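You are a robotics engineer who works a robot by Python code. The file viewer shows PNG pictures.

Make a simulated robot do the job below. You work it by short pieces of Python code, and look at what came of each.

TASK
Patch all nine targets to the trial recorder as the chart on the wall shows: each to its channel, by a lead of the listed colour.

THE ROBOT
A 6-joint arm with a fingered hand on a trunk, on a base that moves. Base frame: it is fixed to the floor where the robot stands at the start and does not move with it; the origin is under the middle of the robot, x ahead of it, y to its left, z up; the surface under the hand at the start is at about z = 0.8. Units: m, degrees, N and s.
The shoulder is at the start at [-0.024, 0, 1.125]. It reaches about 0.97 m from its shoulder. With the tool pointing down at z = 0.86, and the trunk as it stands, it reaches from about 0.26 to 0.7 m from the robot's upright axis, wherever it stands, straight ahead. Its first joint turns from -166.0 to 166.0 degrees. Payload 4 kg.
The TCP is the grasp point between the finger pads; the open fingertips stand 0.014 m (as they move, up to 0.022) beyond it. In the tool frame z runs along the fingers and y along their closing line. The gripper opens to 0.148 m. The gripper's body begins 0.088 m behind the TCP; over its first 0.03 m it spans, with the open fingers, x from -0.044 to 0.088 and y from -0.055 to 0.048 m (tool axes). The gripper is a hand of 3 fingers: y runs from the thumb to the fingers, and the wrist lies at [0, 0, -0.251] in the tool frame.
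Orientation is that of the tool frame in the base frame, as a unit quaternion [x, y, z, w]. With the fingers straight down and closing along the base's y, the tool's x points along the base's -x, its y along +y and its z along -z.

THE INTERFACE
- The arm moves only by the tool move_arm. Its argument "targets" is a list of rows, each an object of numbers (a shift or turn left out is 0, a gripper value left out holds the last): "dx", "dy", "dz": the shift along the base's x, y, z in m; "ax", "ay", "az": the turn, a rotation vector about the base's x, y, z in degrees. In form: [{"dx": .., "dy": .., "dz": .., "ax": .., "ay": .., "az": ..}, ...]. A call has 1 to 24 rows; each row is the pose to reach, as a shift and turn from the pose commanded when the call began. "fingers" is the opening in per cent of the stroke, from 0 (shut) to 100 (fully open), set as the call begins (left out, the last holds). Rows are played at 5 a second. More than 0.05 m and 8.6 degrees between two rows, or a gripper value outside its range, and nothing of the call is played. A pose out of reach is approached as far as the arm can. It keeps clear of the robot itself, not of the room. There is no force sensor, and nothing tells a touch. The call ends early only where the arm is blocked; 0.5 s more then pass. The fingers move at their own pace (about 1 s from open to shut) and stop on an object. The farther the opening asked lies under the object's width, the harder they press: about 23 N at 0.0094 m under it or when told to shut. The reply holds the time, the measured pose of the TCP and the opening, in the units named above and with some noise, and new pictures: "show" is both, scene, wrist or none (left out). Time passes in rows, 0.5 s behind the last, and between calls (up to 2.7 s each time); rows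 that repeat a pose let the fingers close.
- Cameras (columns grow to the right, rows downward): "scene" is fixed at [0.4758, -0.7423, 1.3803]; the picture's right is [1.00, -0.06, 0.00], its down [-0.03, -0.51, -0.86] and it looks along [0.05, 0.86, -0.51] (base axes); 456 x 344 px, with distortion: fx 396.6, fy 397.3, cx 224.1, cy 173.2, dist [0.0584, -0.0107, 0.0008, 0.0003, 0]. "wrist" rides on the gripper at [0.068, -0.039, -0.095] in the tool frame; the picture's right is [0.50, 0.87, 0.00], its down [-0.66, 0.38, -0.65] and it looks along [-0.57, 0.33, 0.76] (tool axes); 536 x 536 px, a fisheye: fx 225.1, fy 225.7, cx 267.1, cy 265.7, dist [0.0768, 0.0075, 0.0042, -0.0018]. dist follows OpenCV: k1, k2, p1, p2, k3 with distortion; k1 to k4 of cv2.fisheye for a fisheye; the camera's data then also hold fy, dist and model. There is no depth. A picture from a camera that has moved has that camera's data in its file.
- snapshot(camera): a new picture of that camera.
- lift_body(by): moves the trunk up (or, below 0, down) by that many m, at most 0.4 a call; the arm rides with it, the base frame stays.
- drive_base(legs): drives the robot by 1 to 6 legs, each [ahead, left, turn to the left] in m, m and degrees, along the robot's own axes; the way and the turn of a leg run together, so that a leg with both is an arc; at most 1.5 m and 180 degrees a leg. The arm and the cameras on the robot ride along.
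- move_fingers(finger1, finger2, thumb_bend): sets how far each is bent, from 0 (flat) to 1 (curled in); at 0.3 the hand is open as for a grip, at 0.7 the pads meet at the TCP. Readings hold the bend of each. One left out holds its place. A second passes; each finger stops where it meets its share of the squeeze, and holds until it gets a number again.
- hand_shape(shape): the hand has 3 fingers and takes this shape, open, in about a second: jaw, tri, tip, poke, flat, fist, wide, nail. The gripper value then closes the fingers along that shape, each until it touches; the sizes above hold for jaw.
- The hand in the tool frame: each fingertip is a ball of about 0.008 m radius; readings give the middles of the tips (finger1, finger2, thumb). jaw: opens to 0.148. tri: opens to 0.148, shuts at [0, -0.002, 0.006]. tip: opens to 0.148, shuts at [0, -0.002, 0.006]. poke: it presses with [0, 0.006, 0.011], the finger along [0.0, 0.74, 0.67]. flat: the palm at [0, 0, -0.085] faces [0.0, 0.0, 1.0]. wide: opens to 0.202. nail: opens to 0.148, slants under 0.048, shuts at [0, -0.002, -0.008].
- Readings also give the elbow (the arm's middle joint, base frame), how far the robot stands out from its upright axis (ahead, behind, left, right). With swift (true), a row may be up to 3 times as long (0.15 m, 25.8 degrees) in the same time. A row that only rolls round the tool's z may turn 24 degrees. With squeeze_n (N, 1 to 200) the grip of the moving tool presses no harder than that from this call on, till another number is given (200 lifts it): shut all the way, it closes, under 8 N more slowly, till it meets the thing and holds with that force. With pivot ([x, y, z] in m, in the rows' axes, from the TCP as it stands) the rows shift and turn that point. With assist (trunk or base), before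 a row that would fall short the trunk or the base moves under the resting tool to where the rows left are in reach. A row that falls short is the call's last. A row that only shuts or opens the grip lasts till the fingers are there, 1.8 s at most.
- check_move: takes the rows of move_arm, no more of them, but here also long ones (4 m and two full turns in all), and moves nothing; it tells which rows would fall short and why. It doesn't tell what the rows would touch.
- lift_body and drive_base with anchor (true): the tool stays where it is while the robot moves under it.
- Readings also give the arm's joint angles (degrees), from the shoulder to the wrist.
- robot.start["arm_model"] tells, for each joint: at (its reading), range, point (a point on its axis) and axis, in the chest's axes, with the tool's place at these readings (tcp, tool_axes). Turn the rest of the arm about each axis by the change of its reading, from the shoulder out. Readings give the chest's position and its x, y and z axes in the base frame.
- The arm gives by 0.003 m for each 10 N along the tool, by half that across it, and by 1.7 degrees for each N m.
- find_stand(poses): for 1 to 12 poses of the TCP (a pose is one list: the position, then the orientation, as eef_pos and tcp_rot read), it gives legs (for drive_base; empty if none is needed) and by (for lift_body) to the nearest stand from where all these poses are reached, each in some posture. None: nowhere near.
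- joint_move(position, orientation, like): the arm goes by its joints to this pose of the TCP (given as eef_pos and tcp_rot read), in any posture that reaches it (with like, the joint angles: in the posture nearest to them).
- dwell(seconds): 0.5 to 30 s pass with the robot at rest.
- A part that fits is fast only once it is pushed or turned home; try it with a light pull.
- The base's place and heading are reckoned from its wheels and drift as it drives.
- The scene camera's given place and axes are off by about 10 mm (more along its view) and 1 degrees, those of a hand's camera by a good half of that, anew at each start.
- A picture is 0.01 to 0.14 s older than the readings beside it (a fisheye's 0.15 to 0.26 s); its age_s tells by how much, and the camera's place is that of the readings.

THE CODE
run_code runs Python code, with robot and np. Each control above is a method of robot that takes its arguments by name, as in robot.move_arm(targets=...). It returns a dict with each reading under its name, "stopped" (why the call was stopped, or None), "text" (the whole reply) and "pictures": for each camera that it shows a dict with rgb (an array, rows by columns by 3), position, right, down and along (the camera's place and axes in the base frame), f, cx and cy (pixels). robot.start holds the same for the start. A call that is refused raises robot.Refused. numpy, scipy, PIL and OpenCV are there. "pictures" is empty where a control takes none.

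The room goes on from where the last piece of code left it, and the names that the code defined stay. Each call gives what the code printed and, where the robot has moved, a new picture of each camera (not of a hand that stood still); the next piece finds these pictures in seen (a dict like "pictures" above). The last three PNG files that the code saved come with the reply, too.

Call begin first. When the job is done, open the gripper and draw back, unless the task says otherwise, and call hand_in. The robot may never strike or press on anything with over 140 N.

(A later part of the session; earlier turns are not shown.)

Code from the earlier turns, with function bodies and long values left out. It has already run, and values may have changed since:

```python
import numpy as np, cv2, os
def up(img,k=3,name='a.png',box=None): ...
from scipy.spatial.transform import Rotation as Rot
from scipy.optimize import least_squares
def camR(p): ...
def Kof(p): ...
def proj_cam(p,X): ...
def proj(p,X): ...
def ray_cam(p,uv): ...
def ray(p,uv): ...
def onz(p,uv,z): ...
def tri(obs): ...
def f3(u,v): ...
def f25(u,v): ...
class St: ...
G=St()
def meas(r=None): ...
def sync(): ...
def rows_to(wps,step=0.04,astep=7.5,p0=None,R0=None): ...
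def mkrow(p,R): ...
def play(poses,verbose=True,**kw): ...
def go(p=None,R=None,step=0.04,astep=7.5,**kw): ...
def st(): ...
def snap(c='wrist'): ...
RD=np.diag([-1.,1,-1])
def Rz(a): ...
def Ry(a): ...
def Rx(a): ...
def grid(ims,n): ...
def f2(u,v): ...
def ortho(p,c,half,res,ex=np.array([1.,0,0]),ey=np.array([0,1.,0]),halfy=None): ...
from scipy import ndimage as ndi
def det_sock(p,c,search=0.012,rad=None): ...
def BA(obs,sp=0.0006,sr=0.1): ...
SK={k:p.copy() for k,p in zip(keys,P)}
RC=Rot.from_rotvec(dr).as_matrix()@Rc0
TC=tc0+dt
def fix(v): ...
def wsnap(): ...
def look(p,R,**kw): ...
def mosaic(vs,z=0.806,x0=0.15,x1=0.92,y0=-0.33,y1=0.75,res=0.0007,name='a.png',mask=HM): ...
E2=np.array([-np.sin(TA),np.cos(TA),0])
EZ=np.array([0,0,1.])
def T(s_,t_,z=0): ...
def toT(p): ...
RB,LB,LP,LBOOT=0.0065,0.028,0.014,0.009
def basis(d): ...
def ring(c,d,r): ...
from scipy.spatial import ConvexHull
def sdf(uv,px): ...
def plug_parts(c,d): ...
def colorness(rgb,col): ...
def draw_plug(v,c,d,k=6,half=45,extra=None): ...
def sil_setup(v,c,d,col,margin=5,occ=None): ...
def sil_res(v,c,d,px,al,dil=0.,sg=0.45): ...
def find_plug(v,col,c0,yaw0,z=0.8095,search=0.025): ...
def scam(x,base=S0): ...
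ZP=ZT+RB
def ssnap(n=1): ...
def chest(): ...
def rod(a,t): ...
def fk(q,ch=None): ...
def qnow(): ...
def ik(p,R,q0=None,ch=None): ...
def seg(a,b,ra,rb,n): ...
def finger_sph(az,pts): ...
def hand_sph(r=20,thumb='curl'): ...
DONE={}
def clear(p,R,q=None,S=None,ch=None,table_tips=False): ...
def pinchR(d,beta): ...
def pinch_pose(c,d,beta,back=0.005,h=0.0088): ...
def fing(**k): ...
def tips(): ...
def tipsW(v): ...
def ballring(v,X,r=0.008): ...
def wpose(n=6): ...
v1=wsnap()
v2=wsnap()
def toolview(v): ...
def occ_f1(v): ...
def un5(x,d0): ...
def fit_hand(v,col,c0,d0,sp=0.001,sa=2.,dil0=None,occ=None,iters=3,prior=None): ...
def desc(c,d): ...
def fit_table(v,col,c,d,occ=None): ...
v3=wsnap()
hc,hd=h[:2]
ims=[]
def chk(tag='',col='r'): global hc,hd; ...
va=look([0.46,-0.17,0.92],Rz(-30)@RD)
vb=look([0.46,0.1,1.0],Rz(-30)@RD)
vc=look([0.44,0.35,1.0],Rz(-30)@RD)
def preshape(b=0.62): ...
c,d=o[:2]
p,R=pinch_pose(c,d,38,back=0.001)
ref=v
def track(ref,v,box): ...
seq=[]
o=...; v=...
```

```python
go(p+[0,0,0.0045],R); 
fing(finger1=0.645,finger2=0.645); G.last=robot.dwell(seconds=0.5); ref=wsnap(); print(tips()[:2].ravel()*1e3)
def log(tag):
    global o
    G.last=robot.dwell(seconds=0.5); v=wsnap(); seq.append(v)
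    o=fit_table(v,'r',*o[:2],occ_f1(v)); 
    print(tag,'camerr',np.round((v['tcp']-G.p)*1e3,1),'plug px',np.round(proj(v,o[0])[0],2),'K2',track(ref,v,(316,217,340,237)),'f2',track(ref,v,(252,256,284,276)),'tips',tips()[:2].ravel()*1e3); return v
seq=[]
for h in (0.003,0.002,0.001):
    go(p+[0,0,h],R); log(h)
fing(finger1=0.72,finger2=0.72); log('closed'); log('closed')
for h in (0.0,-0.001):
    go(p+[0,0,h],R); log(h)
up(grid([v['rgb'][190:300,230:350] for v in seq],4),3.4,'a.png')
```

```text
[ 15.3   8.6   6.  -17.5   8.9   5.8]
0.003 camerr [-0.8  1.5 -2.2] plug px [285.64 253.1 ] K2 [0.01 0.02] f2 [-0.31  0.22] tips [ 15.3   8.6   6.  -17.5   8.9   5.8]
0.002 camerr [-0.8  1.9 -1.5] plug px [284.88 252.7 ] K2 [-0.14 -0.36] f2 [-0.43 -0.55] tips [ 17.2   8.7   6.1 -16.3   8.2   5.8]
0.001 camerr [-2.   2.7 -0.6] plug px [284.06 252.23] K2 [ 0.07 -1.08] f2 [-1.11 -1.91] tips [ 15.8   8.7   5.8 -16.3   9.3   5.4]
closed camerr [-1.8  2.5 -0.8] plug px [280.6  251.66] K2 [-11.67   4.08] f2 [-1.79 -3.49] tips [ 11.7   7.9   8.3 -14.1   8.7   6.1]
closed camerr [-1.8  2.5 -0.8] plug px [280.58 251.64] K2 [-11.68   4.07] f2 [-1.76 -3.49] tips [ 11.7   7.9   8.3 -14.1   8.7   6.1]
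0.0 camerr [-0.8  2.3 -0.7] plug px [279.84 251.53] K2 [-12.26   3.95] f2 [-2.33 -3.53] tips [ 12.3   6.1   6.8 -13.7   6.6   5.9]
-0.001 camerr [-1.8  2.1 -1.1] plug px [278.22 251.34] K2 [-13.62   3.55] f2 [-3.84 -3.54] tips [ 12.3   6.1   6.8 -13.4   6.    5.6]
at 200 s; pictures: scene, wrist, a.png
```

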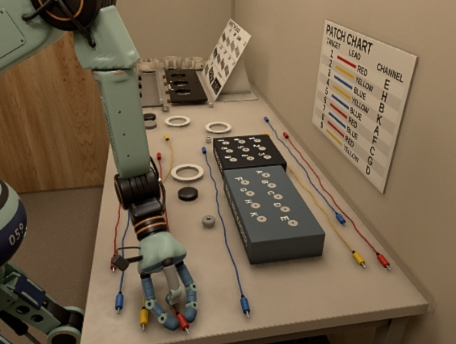

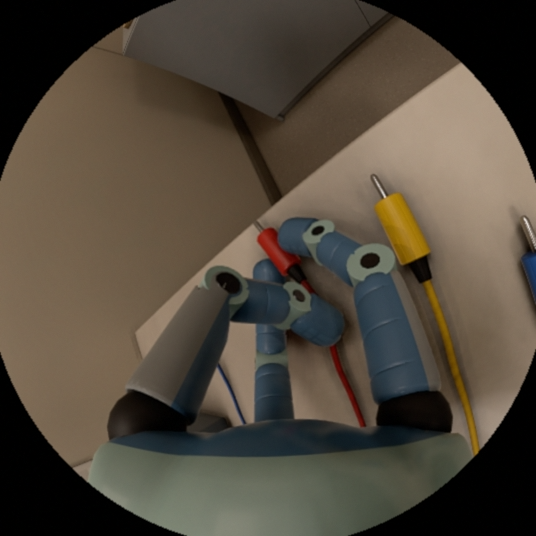

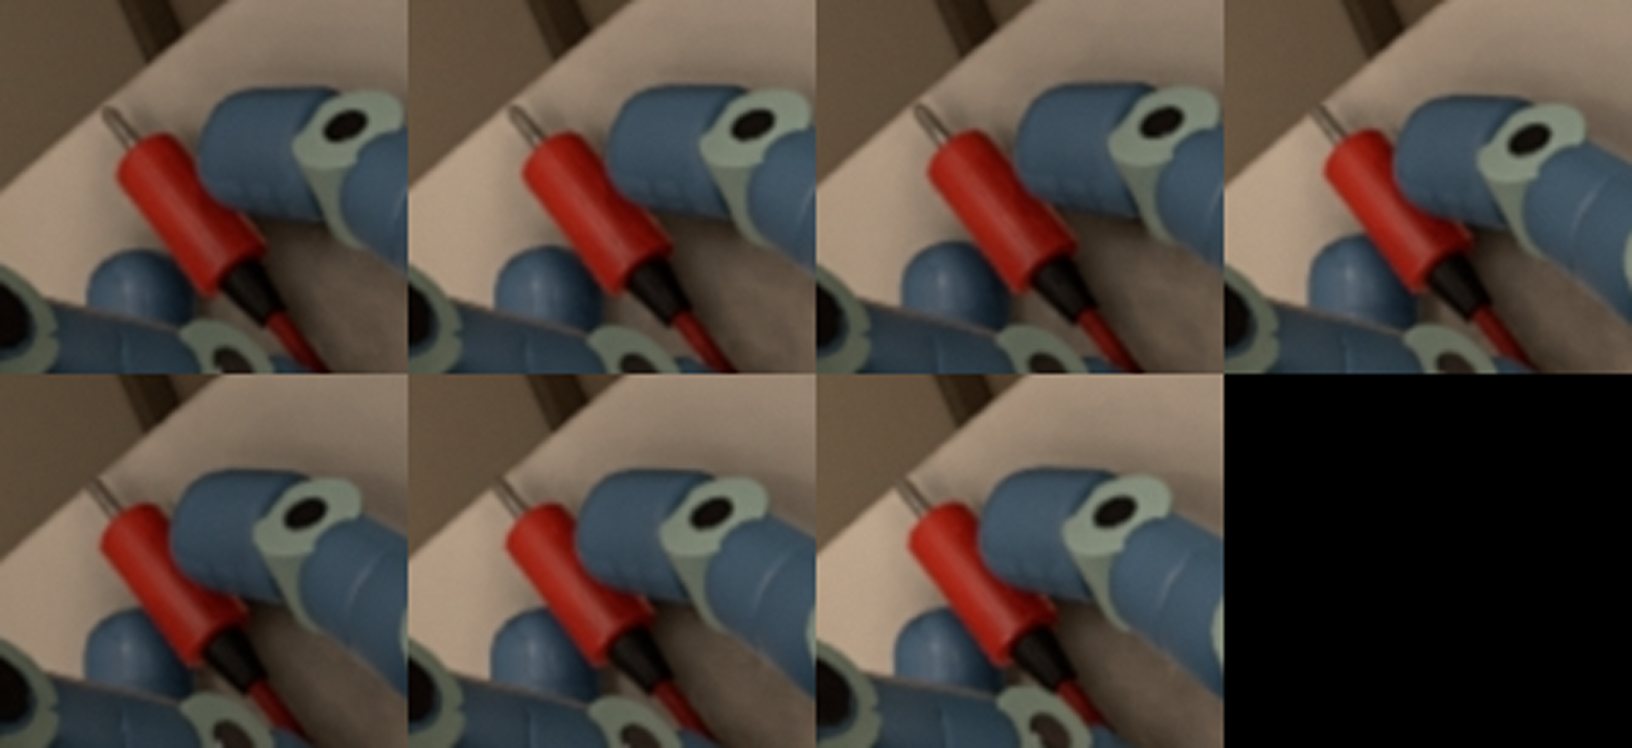

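```python
v=seq[-1]; hc=(o[0]-v['tcp'])@v['Rt']; hd=o[1]@v['Rt']; print(desc(hc,hd))
ims=[]
go(p+[0,0,0.02],R,step=0.005); chk('lift')
def pose_for(tip,dw,lean,hc_=None,hd_=None):
    """tool pose that puts the held plug's tip at tip, along dw, with the thumb side toward lean"""
    hc_=hc if hc_ is None else hc_; hd_=hd if hd_ is None else hd_
    xt=np.array([1.,0,0])-hd_*hd_[0]; xt/=np.linalg.norm(xt); ut=np.cross(xt,hd_)
    lean=np.array(lean,float); u=lean-dw*(lean@dw); u/=np.linalg.norm(u); xw=np.cross(dw,u)
    Rr=np.array([xw,dw,u]).T@np.array([xt,hd_,ut]); return np.array(tip)-Rr@(hc_+hd_*0.028),Rr
print(pose_for(c+d*0.028,d,EZ)[0],p)
go(*pose_for([0.47,-0.17,0.85],-E2,EZ),step=0.02); chk('slack')
for a in (45,90):
    dw=-E2*np.cos(np.radians(a))-EZ*np.sin(np.radians(a))
    go(*pose_for([0.47,-0.15,0.83],dw,EZ-E2),step=0.02,astep=5); chk(a)
up(grid(ims,4),1,'a.png')
```

```text
c [-0.5  4.9 10.3] tip [ -0.4 -12.4  32.3] beta 38.2 side 0.2
lift 201.7 c [-0.6  6.8 10.8] tip [ -1.3 -10.   33.2] beta 37.1 side -1.4 [ 0.15 -0.22] [ 12.3   6.4   8.  -13.5   7.9   6.4]
[ 0.4354 -0.2542  0.8183] [ 0.4377 -0.2579  0.8186]
slack 204.1 c [-2.9  8.2 14.5] tip [ -2.  -10.3  35.6] beta 41.2 side 1.8 [ 0.19 -0.04] [ 12.3   6.4   8.  -13.5   7.9   6.4]
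45 206.9 c [-2.7  8.1 14.5] tip [ -1.  -11.3  34.6] beta 44.1 side 3.6 [ 0.18 -0.21] [ 12.3   6.4   8.  -13.5   7.9   6.4]
90 209.9 c [-2.6  7.8 14.4] tip [ -1.5 -12.9  33.3] beta 47.5 side 2.2 [ 0.21 -0.51] [ 12.3   6.4   8.  -13.5   7.9   6.4]
at 210 s; pictures: scene, wrist, a.png
```

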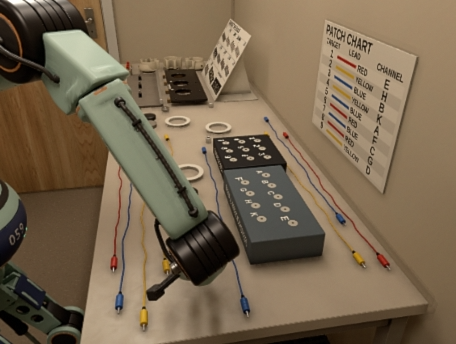

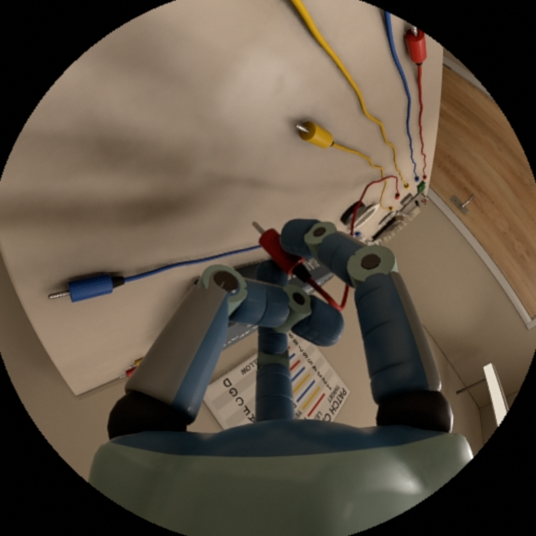

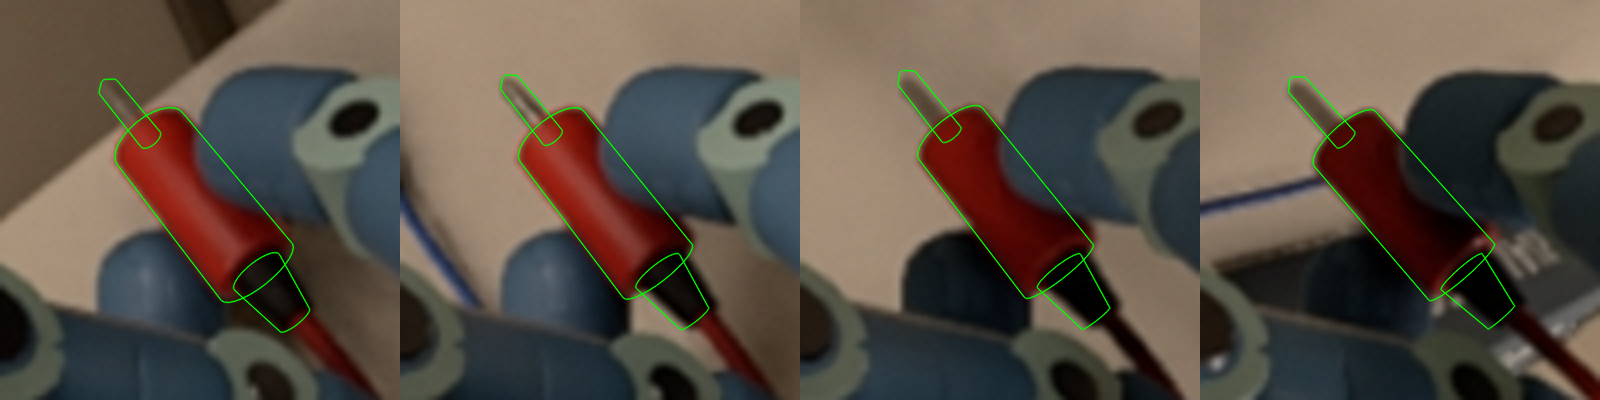

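```python
F1POLY=np.array([(275.5,238),(277,225),(287,211),(330,208),(330,264),(305,259),(290,256),(280,250)])
def hull_samples(uv,step=1.0):
    h=ConvexHull(uv); V=uv[h.vertices]; V2=np.roll(V,-1,0); L=np.linalg.norm(V2-V,axis=1); cs=np.r_[0,np.cumsum(L)]
    t=np.arange(0,cs[-1],step); i=np.searchsorted(cs,t,'right')-1; f=(t-cs[i])/L[i]; Pp=V[i]+(V2-V)[i]*f[:,None]
    e=(V2-V)[i]/L[i][:,None]; n=np.c_[e[:,1],-e[:,0]]; return Pp,n
def samp(img,uv):
    return np.stack([ndi.map_coordinates(img[...,k],[uv[...,1],uv[...,0]],order=1,mode='nearest') for k in range(3)],-1)
def edges(img,Pp,n,win=2.2):
    t=np.linspace(-win,win,23); off=np.zeros(len(Pp))
    for it in range(3):
        C=samp(img,(Pp+n*off[:,None])[:,None,:]+t[None,:,None]*n[:,None,:])
        ci=C[:,:3].mean(1); co=C[:,-3:].mean(1); D=ci-co; con=np.linalg.norm(D,axis=1)
        al=np.clip(((C-co[:,None])*D[:,None]).sum(2)/(con**2+1e-6)[:,None],0,1)
        off=np.clip(off+(al.mean(1)-0.5)*2*win*23/22,-2.5,2.5)
    return Pp+n*off[:,None],con,off
def plug_edges(w,c,d,occ=None,pin=True,zmin=None):
    img=w['rgb'].astype(np.float32); U={k:proj(w,X) for k,X in plug_parts(c,d).items()}
    Pb,nb=hull_samples(U['barrel']); k=(sdf(U['pin'],Pb)>2)&(sdf(U['boot'],Pb)>3)
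    if occ is not None: k&=sdf(occ,Pb)>1.5
    Eb,cb,ob=edges(img,Pb[k],nb[k]); kb=(cb>18)&(abs(ob)<2.4)
    Pp,np_=hull_samples(U['pin']); k=sdf(U['barrel'],Pp)>2.5
    Ep,cp_,op=edges(img,Pp[k],np_[k],1.8); kp=(cp_>15)&(abs(op)<2.4)&pin
    return Eb[kb],np.minimum(cb[kb]/60,1),Ep[kp],np.minimum(cp_[kp]/60,1)
def fit2(w,c0,d0,prior,occ=F1POLY,pin=True,iters=3,full=False):
    x=np.r_[c0,0,0,0,0]
    for it in range(iters):
        Eb,wb,Ep,wp=plug_edges(w,*un5(x,d0),occ,pin)
        def f(x):
            c,d=un5(x,d0); Pp=plug_parts(c,d)
            r=np.r_[(sdf(proj(w,Pp['barrel']),Eb)-x[5])*wb,(sdf(proj(w,Pp['pin']),Ep)-x[6])*wp if len(Ep) else []]/0.3
            r=np.sign(r)*np.sqrt(np.log1p(r*r))
            return np.r_[r,prior(c,d),x[5]/0.3,x[6]/0.3]
        so=least_squares(f,x,x_scale=[1e-3]*3+[0.05,0.05,1,1]); x=so.x
    c,d=un5(x,d0); Pp=plug_parts(c,d); rb=sdf(proj(w,Pp['barrel']),Eb)-x[5]
    info=dict(n=(len(Eb),len(Ep)),mad=round(np.median(abs(rb)),2),dil=np.round(x[5:],2))
    if full: info['E']=np.vstack([Eb,Ep])
    return c,d,info
def weak(c0,d0,sp=0.02,sa=30): return lambda c,d: np.r_[(c-c0)/sp,(d-d0)/np.radians(sa)]
def draw_e(w,c,d,info,k=6,half=40):
    im=draw_plug(w,c,d,k,half); u0=np.round(proj(w,c)[0]).astype(int)-half
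    for e in info.get('E',[]): cv2.circle(im,tuple(np.round((e-u0+0.5)*k-0.5).astype(int)),1,(255,255,255),-1)
    return im
ims=[]
for vv in (v1,seq[0],seq[3],seq[-1]):
    o=fit_table(vv,'r',*( (np.array([0.45,-0.2017,ZP]),np.array([0.15,-0.988,0])) if vv is v1 else (c,d)),occ_f1(vv)); ct=(o[0]-vv['tcp'])@vv['Rt']; dt_=o[1]@vv['Rt']
    h=fit2(toolview(vv),ct,dt_,weak(ct,dt_),full=True); ims.append(draw_e(toolview(vv),*h,k=5)); h[2].pop('E')
    print('table',desc(ct,dt_)); print('free ',desc(*h[:2]),h[2])
vn=wsnap()
for vv,g in ((v2,([0.0006,0.005,0.0142],38)),(v3,([0.001,0.003,0.0137],49)),(vn,([-0.0006,0.0068,0.0108],43))):
    c0=np.array(g[0]); d0=np.array([0,-np.sin(np.radians(g[1])),np.cos(np.radians(g[1]))])
    h=fit2(toolview(vv),c0,d0,weak(c0,d0),full=True,iters=4); ims.append(draw_e(toolview(vv),*h,k=5)); h[2].pop('E'); print('free ',desc(*h[:2]),h[2])
up(grid(ims,4),1,'a.png')
```

```text
table c [ 0.6  5.1 14.2] tip [  0.4 -12.1  36.3] beta 38.0 side -0.2
free  c [-1.5  6.4 18.1] tip [ -1.9 -10.8  40.2] beta 37.9 side -0.7 {'n': (60, 24), 'mad': np.float64(0.08), 'dil': array([ 0.36, -0.06])}
table c [0.9 9.1 9.7] tip [ 1.5 -8.2 31.7] beta 38.2 side 1.1
free  c [-0.   9.3 11.1] tip [-0.  -7.5 33.5] beta 37.0 side -0.0 {'n': (61, 26), 'mad': np.float64(0.18), 'dil': array([-0.06, -0.02])}
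table c [-0.8  6.8 11.6] tip [ -0.5 -10.5  33.5] beta 38.3 side 0.6
free  c [ 0.1  5.9 10.4] tip [-1.5 -9.6 33.6] beta 33.8 side -3.2 {'n': (63, 22), 'mad': np.float64(0.08), 'dil': array([ 0.02, -0.1 ])}
table c [-0.5  4.9 10.3] tip [ -0.4 -12.4  32.3] beta 38.2 side 0.2
free  c [-0.2  4.5 10.1] tip [ -2.  -10.8  33.5] beta 33.2 side -3.7 {'n': (67, 19), 'mad': np.float64(0.08), 'dil': array([ 0.06, -0.04])}
free  c [-1.6  6.4 19.1] tip [ -1.4 -11.5  40.6] beta 39.8 side 0.5 {'n': (59, 25), 'mad': np.float64(0.1), 'dil': array([ 0.34, -0.08])}
free  c [5.7 1.1 6.7] tip [  4.1 -19.3  25.8] beta 46.9 side -3.1 {'n': (73, 31), 'mad': np.float64(0.13), 'dil': array([-0.53, -0.54])}
free  c [-4.6  9.  18.2] tip [ -4.4 -12.3  36.4] beta 49.3 side 0.4 {'n': (62, 31), 'mad': np.float64(0.16), 'dil': array([ 0.08, -0.34])}
at 212 s; pictures: a.png
```

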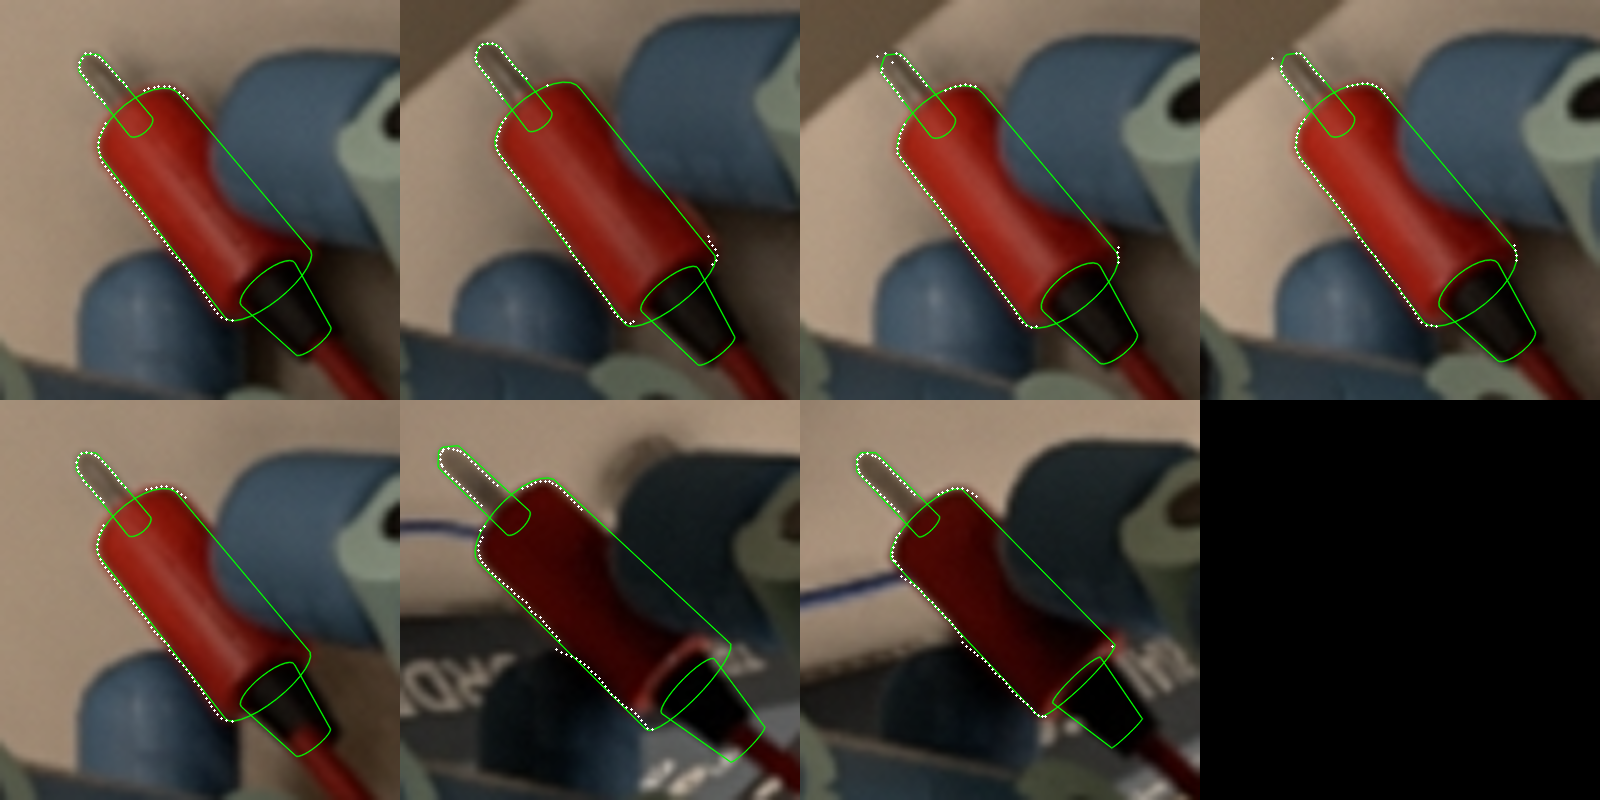

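```python
HP=dict(x=-0.0006,side=0.0,c=np.array([-0.0006,0.0066,0.011]))
def hand_prior(c0,d0):
    return lambda c,d: np.r_[(c[0]-HP['x'])/0.0002,(d[0]-np.radians(HP['side']))/np.radians(0.4),(c-HP['c'])/0.003,(d-d0)/0.3]
def measure(v,show=True,iters=3):
    global hc,hd
    h=fit2(toolview(v),hc,hd,hand_prior(hc,hd),full=True,iters=iters); hc,hd=h[:2]
    if show: ims.append(draw_e(toolview(v),*h,k=5))
    h[2].pop('E'); return h[2]
def loc(v,search=0.005,verbose=False,maxd=0.3,minel=0.3):
    ob=[]
    for k,c in SK.items():
        if k in DONE: continue
        dd=c-v['position']; L=np.linalg.norm(dd)
        if L>maxd or -dd[2]/L<minel: continue
        o=det_sock(v,c,search)
        if o is not None and abs(o[1]-0.01086)<0.0006: ob.append((k,o[0]))
    if not ob: v['loc']=[]; return v
    R0=camR(v); t0=v['position']; X=np.array([SK[k] for k,_ in ob]); U=np.array([u for _,u in ob])
    def f(x): return np.r_[(proj_cam(v,(X-t0-x[:3])@(Rot.from_rotvec(x[3:]).as_matrix()@R0))-U).ravel()/0.15,x[:3]/0.0015,x[3:]/np.radians(0.2)]
    so=least_squares(f,np.zeros(6),x_scale=1e-3,loss='soft_l1'); x=so.x
    R=Rot.from_rotvec(x[3:]).as_matrix()@R0; v['position']=t0+x[:3]; v['right'],v['down'],v['along']=R.T; v['Rt']=R@RC.T; v['tcp']=v['position']-v['Rt']@TC
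    v['loc']=[k for k,_ in ob]; v['locres']=np.abs(so.fun[:-6]).max()*0.15
    if verbose: print('loc',''.join(v['loc']),np.round(x[:3]*1e3,1),np.round(np.degrees(x[3:]),2),round(v['locres'],2))
    return v
def plugW(v): return v['Rt']@(hc+hd*0.028)+v['tcp'],v['Rt']@hd
ims=[]; hc=HP['c'].copy(); hd=np.array([0,-np.sin(np.radians(43)),np.cos(np.radians(43))])
print(measure(vn),desc(hc,hd))
lean=-E2
go(*pose_for([0.47,-0.15,0.93],-EZ,lean),step=0.02)
pp,RR=pose_for(SK['F']+[0,0,0.05],-EZ,lean); q,e=ik(pp,RR); print(q,e,clear(pp,RR,q))
go(pp,RR,step=0.02); G.last=robot.dwell(seconds=0.5); st()
v=loc(wsnap(),verbose=True); print(measure(v),desc(hc,hd)); print(plugW(v)[0]-SK['F'],plugW(v)[1])
go(*pose_for(SK['F']+[0,0,0.012],-EZ,lean),step=0.01); G.last=robot.dwell(seconds=0.5); st()
v=loc(wsnap(),verbose=True); print(measure(v),desc(hc,hd)); print(plugW(v)[0]-SK['F'],plugW(v)[1])
up(grid(ims,3),1,'a.png'); up(v['rgb'],2,'b.png')
```

```text
{'n': (65, 32), 'mad': np.float64(0.22), 'dil': array([-0.27, -0.52])} c [-0.7  6.8 11.6] tip [ -1.1 -13.9  30.4] beta 47.8 side -0.7
[   8.0436   52.0318   65.8837   48.0786   77.2733 -125.7334] 7.58153818028727e-09 {'rec': (76, 19), 'tar': (131, 19), 'table': (145, 24), 'c0': (147, 43)}
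t 217.4 pos [0.5898, 0.0956, 0.9439] err mm [-0.7  1.7 -1.1] deg [-0.24 -0.15 -0.01] w 0.0367 bend [0.66, 0.65, 1.0] q [8.0, 51.8, 0.0, 66.3, 48.0, 76.9, -125.9]
loc HGFCBA9 [-0.   0.3  0.6] [0.07 0.03 0.09] 0.1
{'n': (66, 34), 'mad': np.float64(0.19), 'dil': array([-0.35, -0.04])} c [-0.6  6.7 11.5] tip [ -0.7 -15.4  28.8] beta 52.0 side -0.2
[-0.0009 -0.0012  0.0486] [-0.0002 -0.0763 -0.997 ]
t 219.2 pos [0.5893, 0.0957, 0.9048] err mm [-1.2  1.8 -1.3] deg [ 0.06 -0.29  0.17] w 0.0368 bend [0.66, 0.65, 1.0] q [9.0, 57.4, 0.0, 64.6, 52.2, 77.6, -131.0]
loc HGFDCB [-0.4  1.6 -0.2] [ 0.08 -0.02 -0.04] 0.26
{'n': (65, 34), 'mad': np.float64(0.16), 'dil': array([-0.31, -0.33])} c [-0.7  6.8 11.7] tip [ -0.8 -14.8  29.5] beta 50.4 side -0.3
[-0.0007  0.0023  0.0106] [ 0.0032  0.0294 -0.9995]
at 219 s; pictures: scene, wrist, a.png, b.png
```

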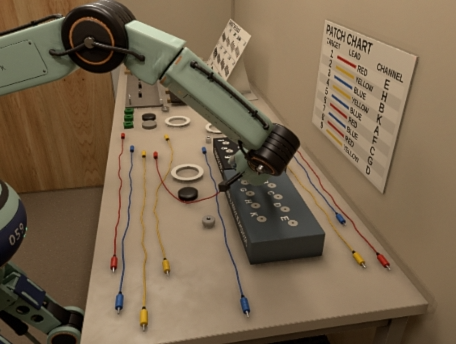

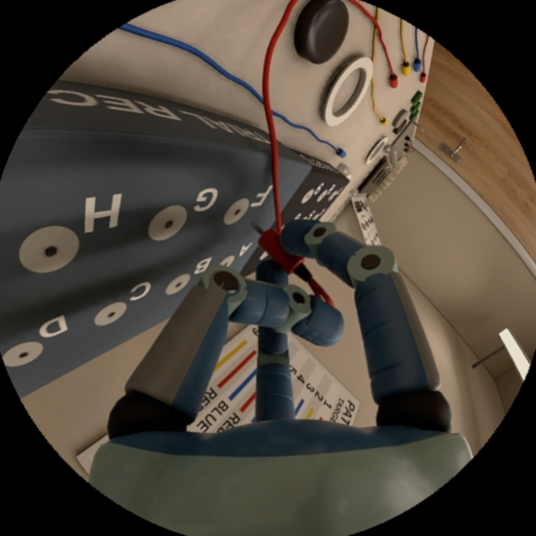

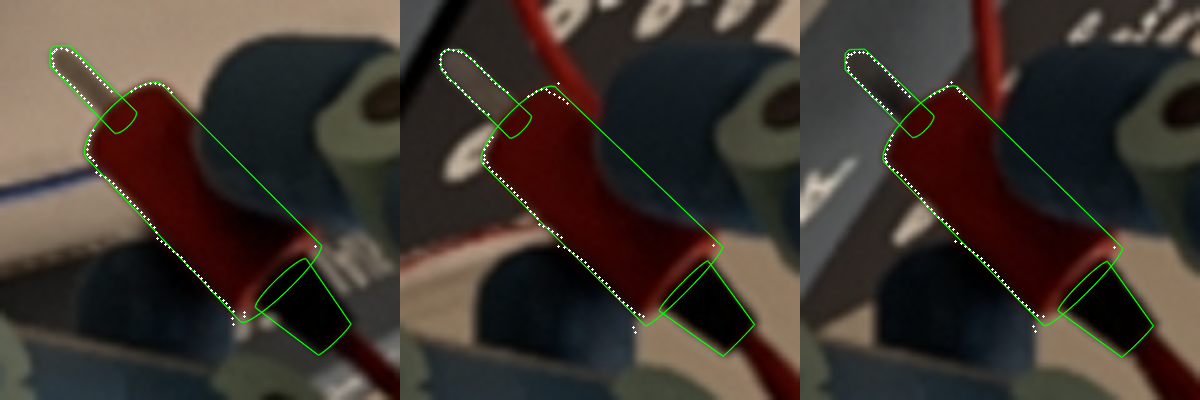

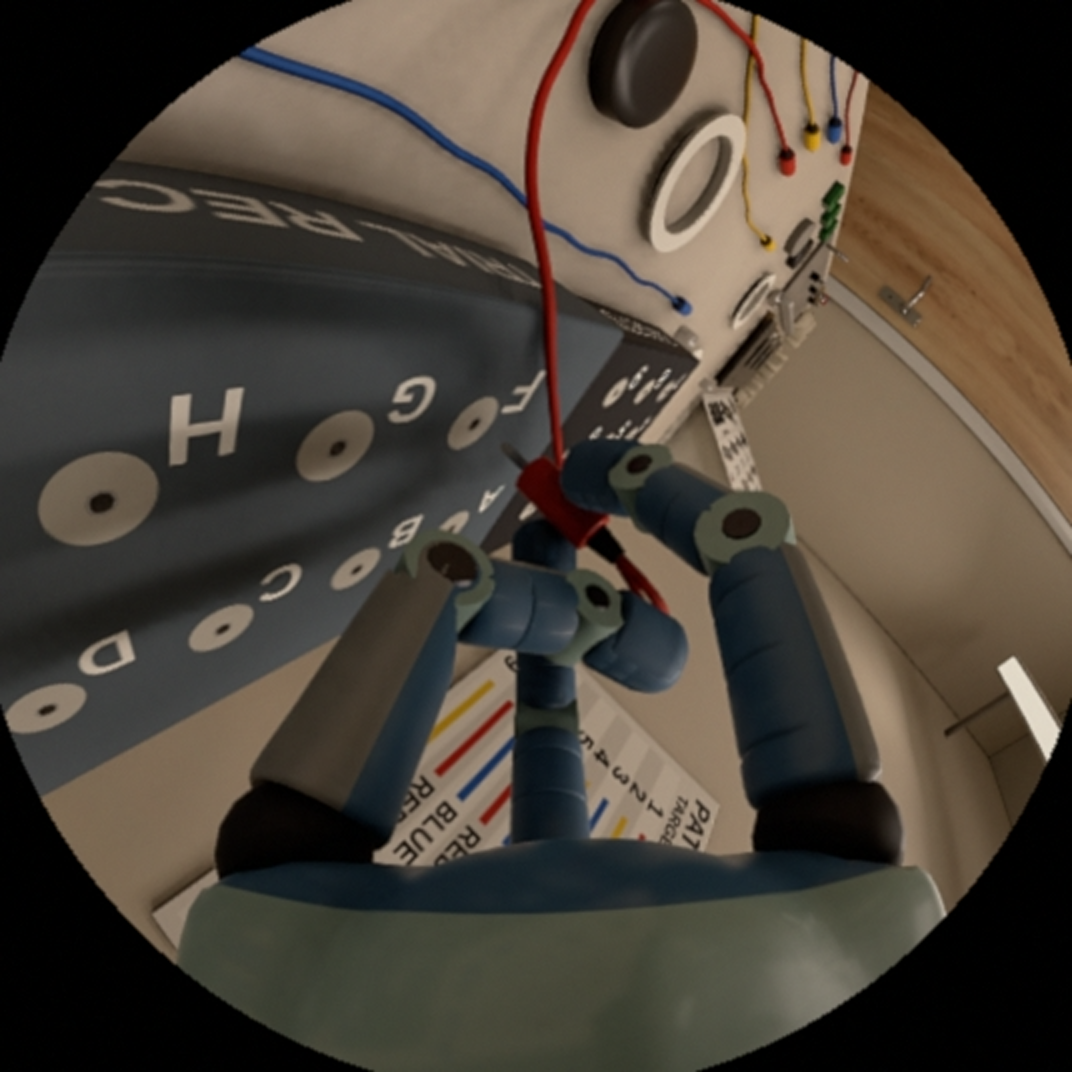

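```python
def rim_pts(w,c,d,n=15,amax=60):
    b=c-d*LB/2; e=w['position']-b; e-=d*(e@d); e/=np.linalg.norm(e); f=np.cross(d,e); a=np.radians(np.linspace(-amax,amax,n))
    X=b+RB*(np.cos(a)[:,None]*e+np.sin(a)[:,None]*f); U=proj(w,X); N=proj(w,X-d*0.001)-U; return U,N/np.linalg.norm(N,axis=1)[:,None]
def rim_edges(w,c,d,occ,col):
    U,N=rim_pts(w,c,d); t=np.linspace(-4,3,71); img=w['rgb'].astype(np.float32)
    ch={'r':[1,0.5,0.3],'y':[0.8,0.8,0.2],'b':[0.3,0.6,0.9]}[col]
    g=samp(img,U[:,None]+t[None,:,None]*N[:,None])@np.array(ch); dg=ndi.gaussian_filter1d(g,5,axis=1,order=1)*10
    i=dg.argmax(1); E=U+N*t[i][:,None]; ok=(dg.max(1)>8)&(i>0)&(i<70)
    if occ is not None: ok&=sdf(occ,E)>1
    return E,ok
def fit2(w,c0,d0,prior,occ=F1POLY,pin=True,iters=3,full=False,col=None):
    x=np.r_[c0,0,0,0,0]
    for it in range(iters):
        Eb,wb,Ep,wp=plug_edges(w,*un5(x,d0),occ,pin)
        Er,ok=rim_edges(w,*un5(x,d0),occ,col) if col else (np.zeros((15,2)),np.zeros(15,bool))
        def f(x):
            c,d=un5(x,d0); Pp=plug_parts(c,d); U,N=rim_pts(w,c,d)
            r=np.r_[(sdf(proj(w,Pp['barrel']),Eb)-x[5])*wb,(sdf(proj(w,Pp['pin']),Ep)-x[6])*wp if len(Ep) else [],(((Er-U)*N).sum(1)+0.3)[ok]]/0.3
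            r=np.sign(r)*np.sqrt(np.log1p(r*r))
            return np.r_[r,prior(c,d),x[5]/0.3,x[6]/0.3]
        so=least_squares(f,x,x_scale=[1e-3]*3+[0.05,0.05,1,1]); x=so.x
    c,d=un5(x,d0); Pp=plug_parts(c,d); rb=sdf(proj(w,Pp['barrel']),Eb)-x[5]; U,N=rim_pts(w,c,d)
    info=dict(n=(len(Eb),len(Ep),int(ok.sum())),mad=float(round(np.median(abs(rb)),2)),dil=np.round(x[5:],2),rim=float(round(np.median(((Er-U)*N).sum(1)[ok]),2)) if ok.any() else None)
    if full: info['E']=np.vstack([Eb,Ep,Er[ok]])
    return c,d,info
def draw_e(w,c,d,info,k=6,half=40,gain=1.0):
    w=dict(w); w['rgb']=(255*(w['rgb']/255.)**0.7).astype(np.uint8)
    rr=ring(c-d*LB/2,d,RB)
    im=draw_plug(w,c,d,k,half,extra=[rr]); u0=np.round(proj(w,c)[0]).astype(int)-half
    for e in info.get('E',[]): cv2.circle(im,tuple(np.round((e-u0+0.5)*k-0.5).astype(int)),1,(255,255,255),-1)
    return im
HP['ss']=3.; HP['col']='r'
def hand_prior(c0,d0):
    return lambda c,d: np.r_[(c[0]-HP['x'])/0.0002,(d[0]-np.radians(HP['side']))/np.radians(HP['ss']),(c-HP['c'])/0.003,(d-d0)/0.3]
def measure(v,show=True,iters=3,k=5):
    global hc,hd
    h=fit2(toolview(v),hc,hd,hand_prior(hc,hd),full=True,iters=iters,col=HP['col']); hc,hd=h[:2]
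    if show: ims.append(draw_e(toolview(v),*h,k=k))
    h[2].pop('E'); return h[2]
ims=[]
for vv in (vn,v): print(measure(vv,k=10,iters=5),desc(hc,hd))
up(grid(ims,2),1,'a.png')
```

```text
{'n': (65, 29, 14), 'mad': 0.2, 'dil': array([-0.43, -0.39]), 'rim': -0.43} c [-0.7  6.4 11.7] tip [ -2.2 -12.9  32. ] beta 43.7 side -3.1
{'n': (64, 29, 13), 'mad': 0.14, 'dil': array([-0.25, -0.21]), 'rim': -0.37} c [-0.7  6.7 12. ] tip [ -2.6 -12.9  31.9] beta 44.5 side -3.9
at 219 s; pictures: a.png
```

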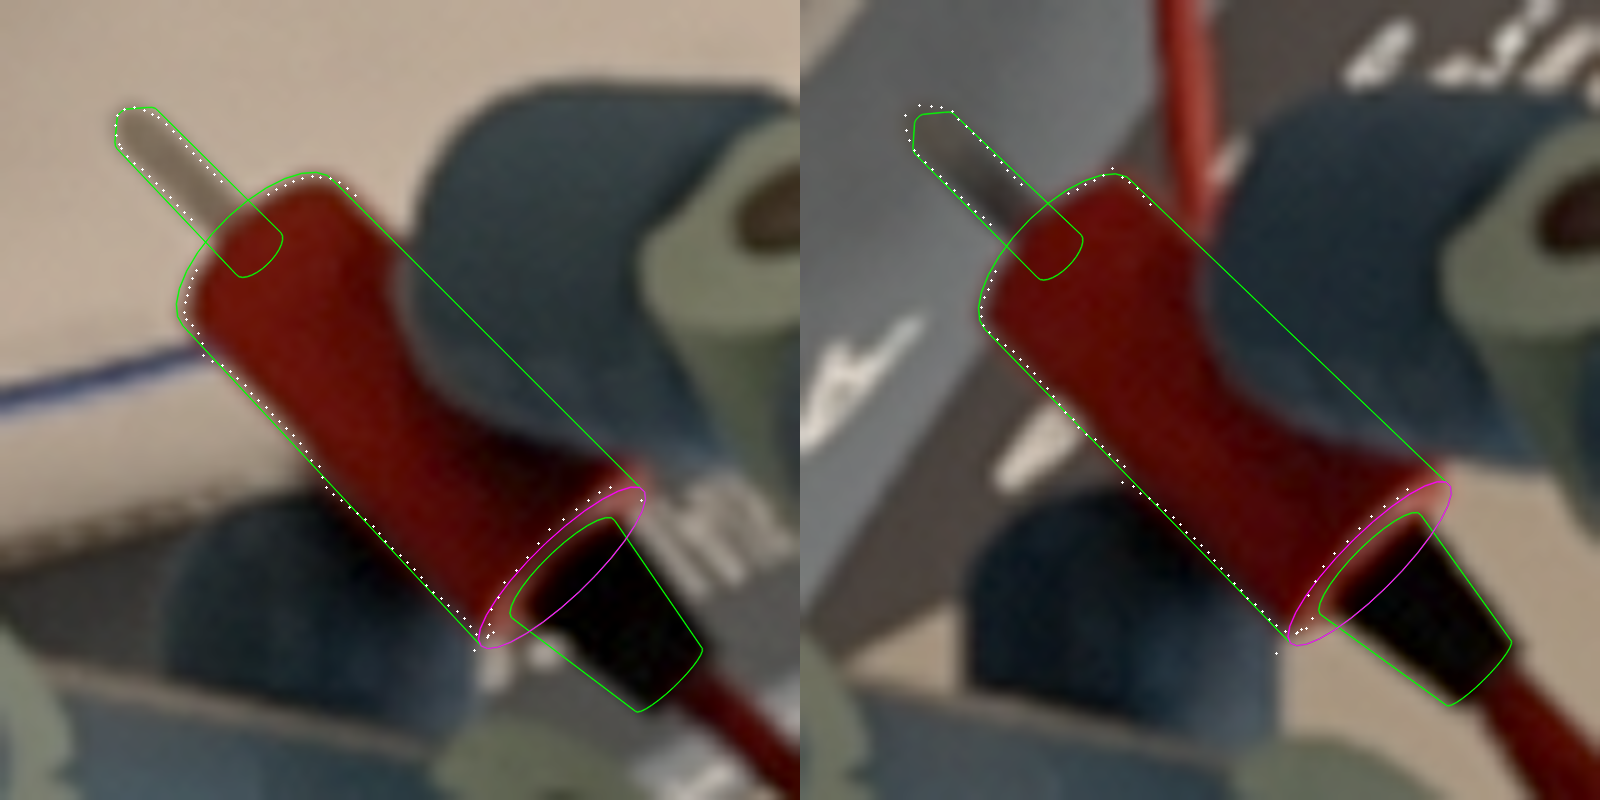

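```python
def edges(img,Pp,n,win=2.2):
    t=np.linspace(-win,win,23); off=np.zeros(len(Pp)); lin=(img/255.)**2.2
    for it in range(3):
        C=samp(lin,(Pp+n*off[:,None])[:,None,:]+t[None,:,None]*n[:,None,:])
        ci=C[:,:3].mean(1); co=C[:,-3:].mean(1); D=ci-co; con=np.linalg.norm(D,axis=1)
        al=np.clip(((C-co[:,None])*D[:,None]).sum(2)/(con**2+1e-12)[:,None],0,1)
        off=np.clip(off+(al.mean(1)-0.5)*2*win*23/22,-2.5,2.5)
    return Pp+n*off[:,None],255*np.linalg.norm(ci**(1/2.2)-co**(1/2.2),axis=1),off
for vv in (vn,v): print(measure(vv,show=False,iters=4),desc(hc,hd))
def still(t=0.5):
    G.last=robot.dwell(seconds=t); return wsnap()
def servo(k,h,n=3,tol=0.0004,rot=True,remeasure=True,off=np.zeros(3)):
    for i in range(n+1):
        v=loc(still())
        info=measure(v,show=False) if remeasure else None
        tip,dw=plugW(v); e=SK[k]+off+[0,0,h]-tip; ang=np.degrees(np.arccos(-dw[2]))
        print(' servo',k,'err',np.round(e*1e3,1),'tilt %.1f'%ang,''.join(v['loc']),round(v.get('locres',0),2),desc(hc,hd),info)
        if i==n or (np.linalg.norm(e[:2])<tol and abs(e[2])<0.001 and (ang<1.5 or not rot)): break
        Rr=Rot.from_rotvec(np.cross(dw,-EZ)).as_matrix() if rot and ang>1.0 else np.eye(3)
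        ct=G.p+G.R@(hc+hd*0.028); Rn=Rr@G.R
        go(ct+e-Rn@(hc+hd*0.028),Rn,step=0.01,astep=3)
    return v
v=servo('F',0.008); v=servo('F',0.004,rot=False)
ref=v; ims=[]; K2BOX=(309,222,331,242); seq=[v]
def stepdown(k,dz,show=True):
    go(G.p+[0,0,-dz],step=0.002); v=loc(still()); seq.append(v)
    tip0=plugW(v)[0]; tr=track(ref,v,K2BOX)
    h=fit2(toolview(v),hc,hd,hand_prior(hc,hd),full=True,col=HP['col'])
    w=toolview(v); dpx=proj(w,h[0]+h[1]*0.014)[0]-proj(w,hc+hd*0.014)[0]
    print(' rigid tip',np.round((tip0-SK[k])*1e3,1),'K2',tr,'front px',np.round(dpx,1),desc(*h[:2]),''.join(v['loc']))
    if show: ims.append(draw_plug(v,v['Rt']@hc+v['tcp'],v['Rt']@hd,k=4,half=50,extra=[ring(SK[k],EZ,0.0022)]))
    return tr,dpx,tip0-SK[k]
for i in range(8):
    tr,dpx,t_=stepdown('F',0.001)
    if np.linalg.norm(tr)>0.5 or np.linalg.norm(dpx)>1.2: break
up(grid(ims,4),1,'a.png')
```

```text
{'n': (63, 29, 13), 'mad': 0.33, 'dil': array([-0.11, -0.22]), 'rim': -0.39} c [-0.7  6.6 12.3] tip [ -2.4 -13.   32.2] beta 44.6 side -3.5
{'n': (62, 29, 13), 'mad': 0.33, 'dil': array([ 0.29, -0.03]), 'rim': -0.41} c [-0.6  6.8 12. ] tip [ -2.7 -12.8  31.9] beta 44.6 side -4.2
 servo F err [-0.9 -5.7 -2.7] tilt 8.3 HGFDCB 0.26 c [-0.6  6.9 12.3] tip [ -2.8 -12.9  32.1] beta 45.0 side -4.5 {'n': (62, 29, 12), 'mad': 0.45, 'dil': array([ 0.38, -0.03]), 'rim': -0.39}
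 servo F err [-0.8  0.9 -0.1] tilt 0.7 HGFDC9 0.32 c [-0.6  6.9 12.2] tip [ -2.9 -12.7  32.1] beta 44.7 side -4.8 {'n': (63, 29, 12), 'mad': 0.28, 'dil': array([ 0.46, -0.05]), 'rim': -0.39}
 servo F err [ 0.4 -0.3  0. ] tilt 0.3 HGFDC9 0.17 c [-0.6  7.  12.3] tip [ -2.9 -12.7  32.1] beta 44.8 side -4.7 {'n': (62, 29, 12), 'mad': 0.27, 'dil': array([ 0.48, -0.06]), 'rim': -0.4}
 servo F err [ 0.4 -0.3 -0. ] tilt 0.5 HGFDC9 0.2 c [-0.6  6.9 12.2] tip [ -2.9 -12.7  32.1] beta 44.7 side -4.6 {'n': (62, 29, 12), 'mad': 0.28, 'dil': array([ 0.47, -0.05]), 'rim': -0.4}
 servo F err [ 0.4 -0.3 -4. ] tilt 0.2 HGFDC9 0.2 c [-0.6  6.9 12.2] tip [ -2.9 -12.7  32.1] beta 44.7 side -4.7 {'n': (62, 29, 12), 'mad': 0.27, 'dil': array([ 0.48, -0.05]), 'rim': -0.41}
 servo F err [-0.1  0.7  0. ] tilt 0.8 HGDC9 0.35 c [-0.7  6.9 12.6] tip [ -2.7 -13.2  32. ] beta 46.1 side -4.2 {'n': (63, 30, 12), 'mad': 0.35, 'dil': array([ 0.25, -0.11]), 'rim': -0.42}
 servo F err [-0.1  0.8 -0. ] tilt 0.9 HGDC9 0.34 c [-0.7  6.9 12.6] tip [ -2.7 -13.2  32. ] beta 46.1 side -4.1 {'n': (63, 30, 12), 'mad': 0.37, 'dil': array([ 0.24, -0.1 ]), 'rim': -0.41}
 servo F err [-0.1 -0.5  0. ] tilt 1.4 HGDC9 0.32 c [-0.7  6.9 12.7] tip [ -2.6 -13.5  31.8] beta 46.7 side -3.9 {'n': (64, 30, 12), 'mad': 0.41, 'dil': array([ 0.27, -0.11]), 'rim': -0.43}
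 rigid tip [0.1 0.5 2.9] K2 [ 0.02 -0.01] front px [0.2 0.2] c [-0.7  6.9 12.7] tip [ -2.8 -13.1  32.1] beta 45.9 side -4.4 HGDC9
 rigid tip [0.1 0.5 1.9] K2 [ 0.01 -0.01] front px [0.3 0.3] c [-0.7  6.9 12.5] tip [ -2.8 -13.   32.1] beta 45.5 side -4.4 HGDC9
 rigid tip [0.  0.5 0.9] K2 [0.04 0.01] front px [0.5 0.3] c [-0.6  7.1 12.7] tip [ -2.9 -12.9  32.2] beta 45.7 side -4.7 HGDC9
 rigid tip [ 0.1  0.4 -0.2] K2 [0.03 0.02] front px [0.5 0.3] c [-0.6  7.1 12.7] tip [ -2.9 -12.8  32.2] beta 45.6 side -4.7 HGDC9
 rigid tip [ 0.2  0.5 -1.2] K2 [0.03 0.01] front px [-0.  -0.1] c [-0.7  6.8 12.6] tip [ -2.5 -13.5  31.8] beta 46.6 side -3.8 HGDC9
 rigid tip [ 0.1  0.5 -2.2] K2 [-0.07  0.25] front px [0.3 1. ] c [-0.7  6.8 11.8] tip [ -3.1 -12.7  31.7] beta 44.4 side -5.0 HGDC9
 rigid tip [ 0.2  0.4 -3. ] K2 [0.11 0.41] front px [0.9 1.5] c [-0.6  7.2 11.6] tip [ -3.3 -12.1  31.8] beta 43.7 side -5.6 HGDC9
at 233 s; pictures: scene, wrist, a.png
```

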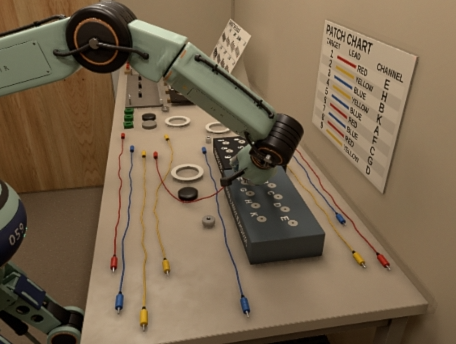

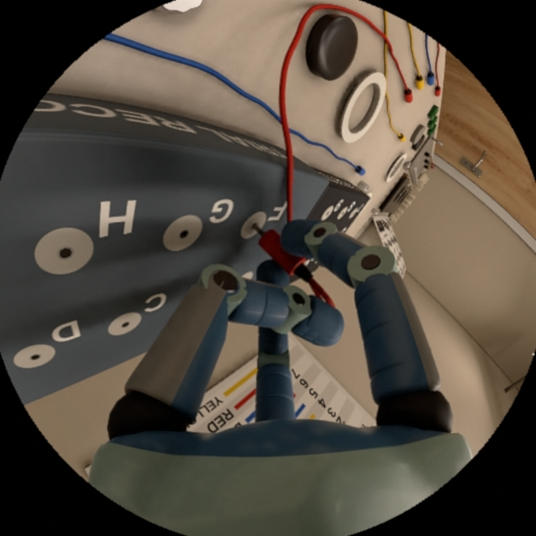

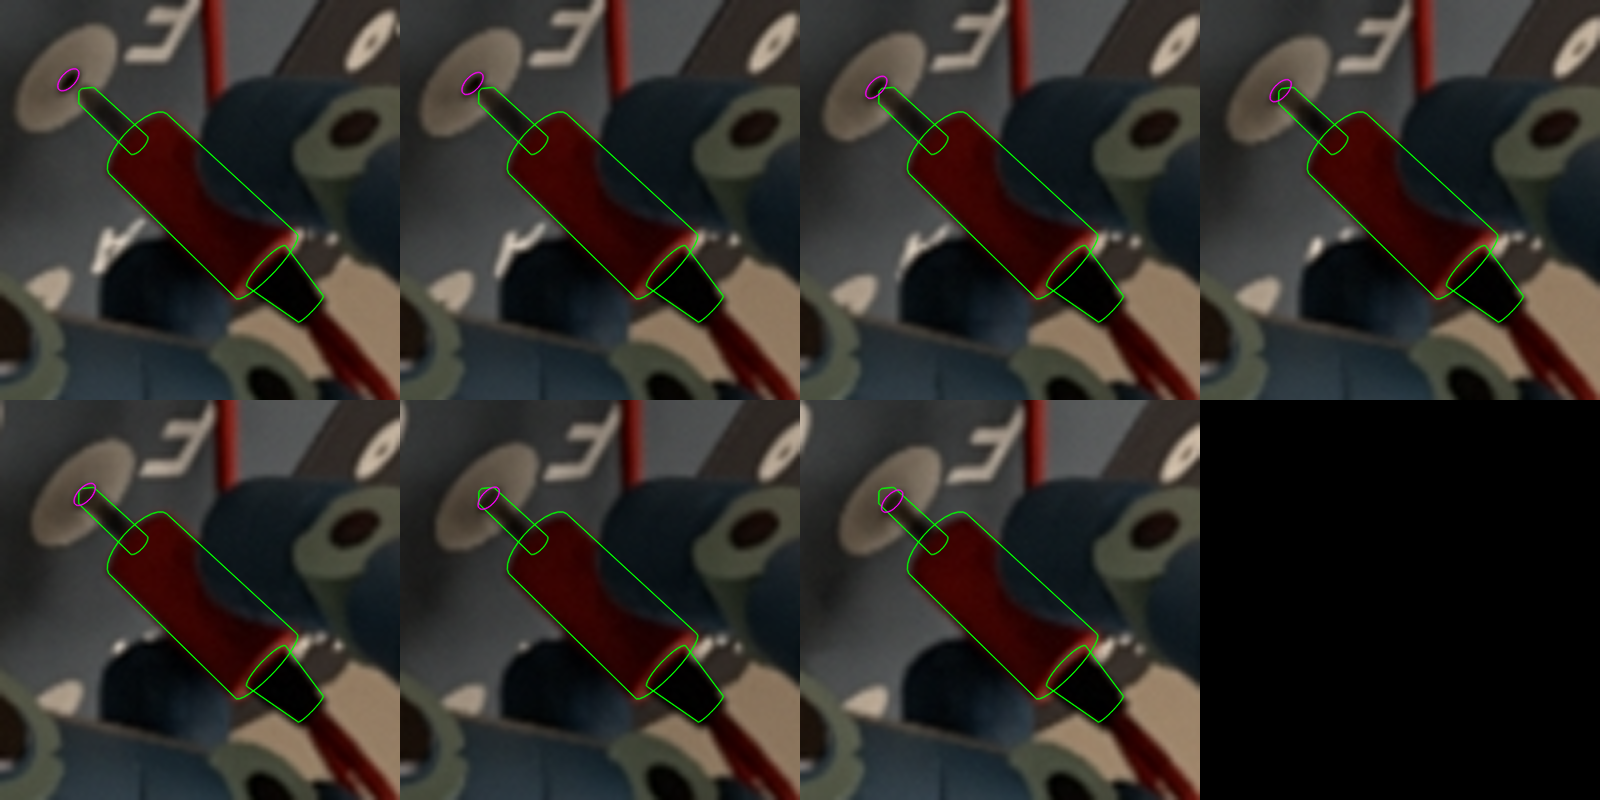

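```python
ims=[]
for i in range(4):
    tr,dpx,t_=stepdown('F',0.001); st()
    if np.linalg.norm(dpx)>5: break
up(grid(ims,4),1,'a.png')
def crop(v,box=(225,200,315,290),k=8,g=0.7):
    im=(255*(v['rgb'][box[1]:box[3],box[0]:box[2]]/255.)**g).astype(np.uint8); return cv2.resize(im,None,fx=k,fy=k,interpolation=cv2.INTER_CUBIC)
up(np.hstack([crop(seq[5]),crop(seq[-1])]),1,'b.png')
```

```text
rigid tip [ 0.3  0.4 -3.9] K2 [0.26 0.5 ] front px [1.6 1.9] c [-0.6  7.7 11.8] tip [ -3.7 -11.5  32. ] beta 43.5 side -6.4 HGDC
t 234.2 pos [0.5909, 0.0947, 0.8919] err mm [-0.5  0.8 -1.5] deg [ 0.23 -0.16  0.1 ] w 0.0364 bend [0.66, 0.65, 1.0] q [7.1, 57.9, 0.0, 61.5, 45.1, 76.3, -122.6]
 rigid tip [ 0.3  0.3 -4.4] K2 [0.34 0.65] front px [1.9 2.1] c [-0.6  7.9 11.7] tip [ -3.7 -11.2  31.9] beta 43.2 side -6.3 HGDC
t 235.2 pos [0.5899, 0.0932, 0.8916] err mm [-1.5 -0.7 -0.8] deg [ 0.23 -0.16  0.1 ] w 0.0364 bend [0.66, 0.65, 1.0] q [7.1, 58.0, 0.0, 61.5, 45.2, 76.3, -122.6]
 rigid tip [ 0.2  0.9 -5.1] K2 [0.66 0.75] front px [2.3 2.7] c [-0.6  8.4 11.7] tip [ -4.  -10.9  31.7] beta 43.9 side -7.1 HGDC
t 236.3 pos [0.5908, 0.0949, 0.8913] err mm [-0.6  1.  -0.1] deg [ 0.23 -0.16  0.1 ] w 0.0362 bend [0.66, 0.65, 1.0] q [7.1, 58.1, 0.0, 61.5, 45.2, 76.2, -122.7]
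 rigid tip [-0.1  0.3 -6.6] K2 [0.95 0.94] front px [1.  1.5] c [-0.6  8.1 11.6] tip [ -1.8 -13.7  29.1] beta 51.2 side -2.4 HDC
t 237.4 pos [0.5911, 0.0935, 0.8892] err mm [-0.3 -0.4 -1.2] deg [ 0.23 -0.16  0.1 ] w 0.0359 bend [0.66, 0.65, 1.0] q [7.1, 58.2, 0.0, 61.5, 45.2, 76.1, -122.7]
at 237 s; pictures: scene, wrist, a.png, b.png
```

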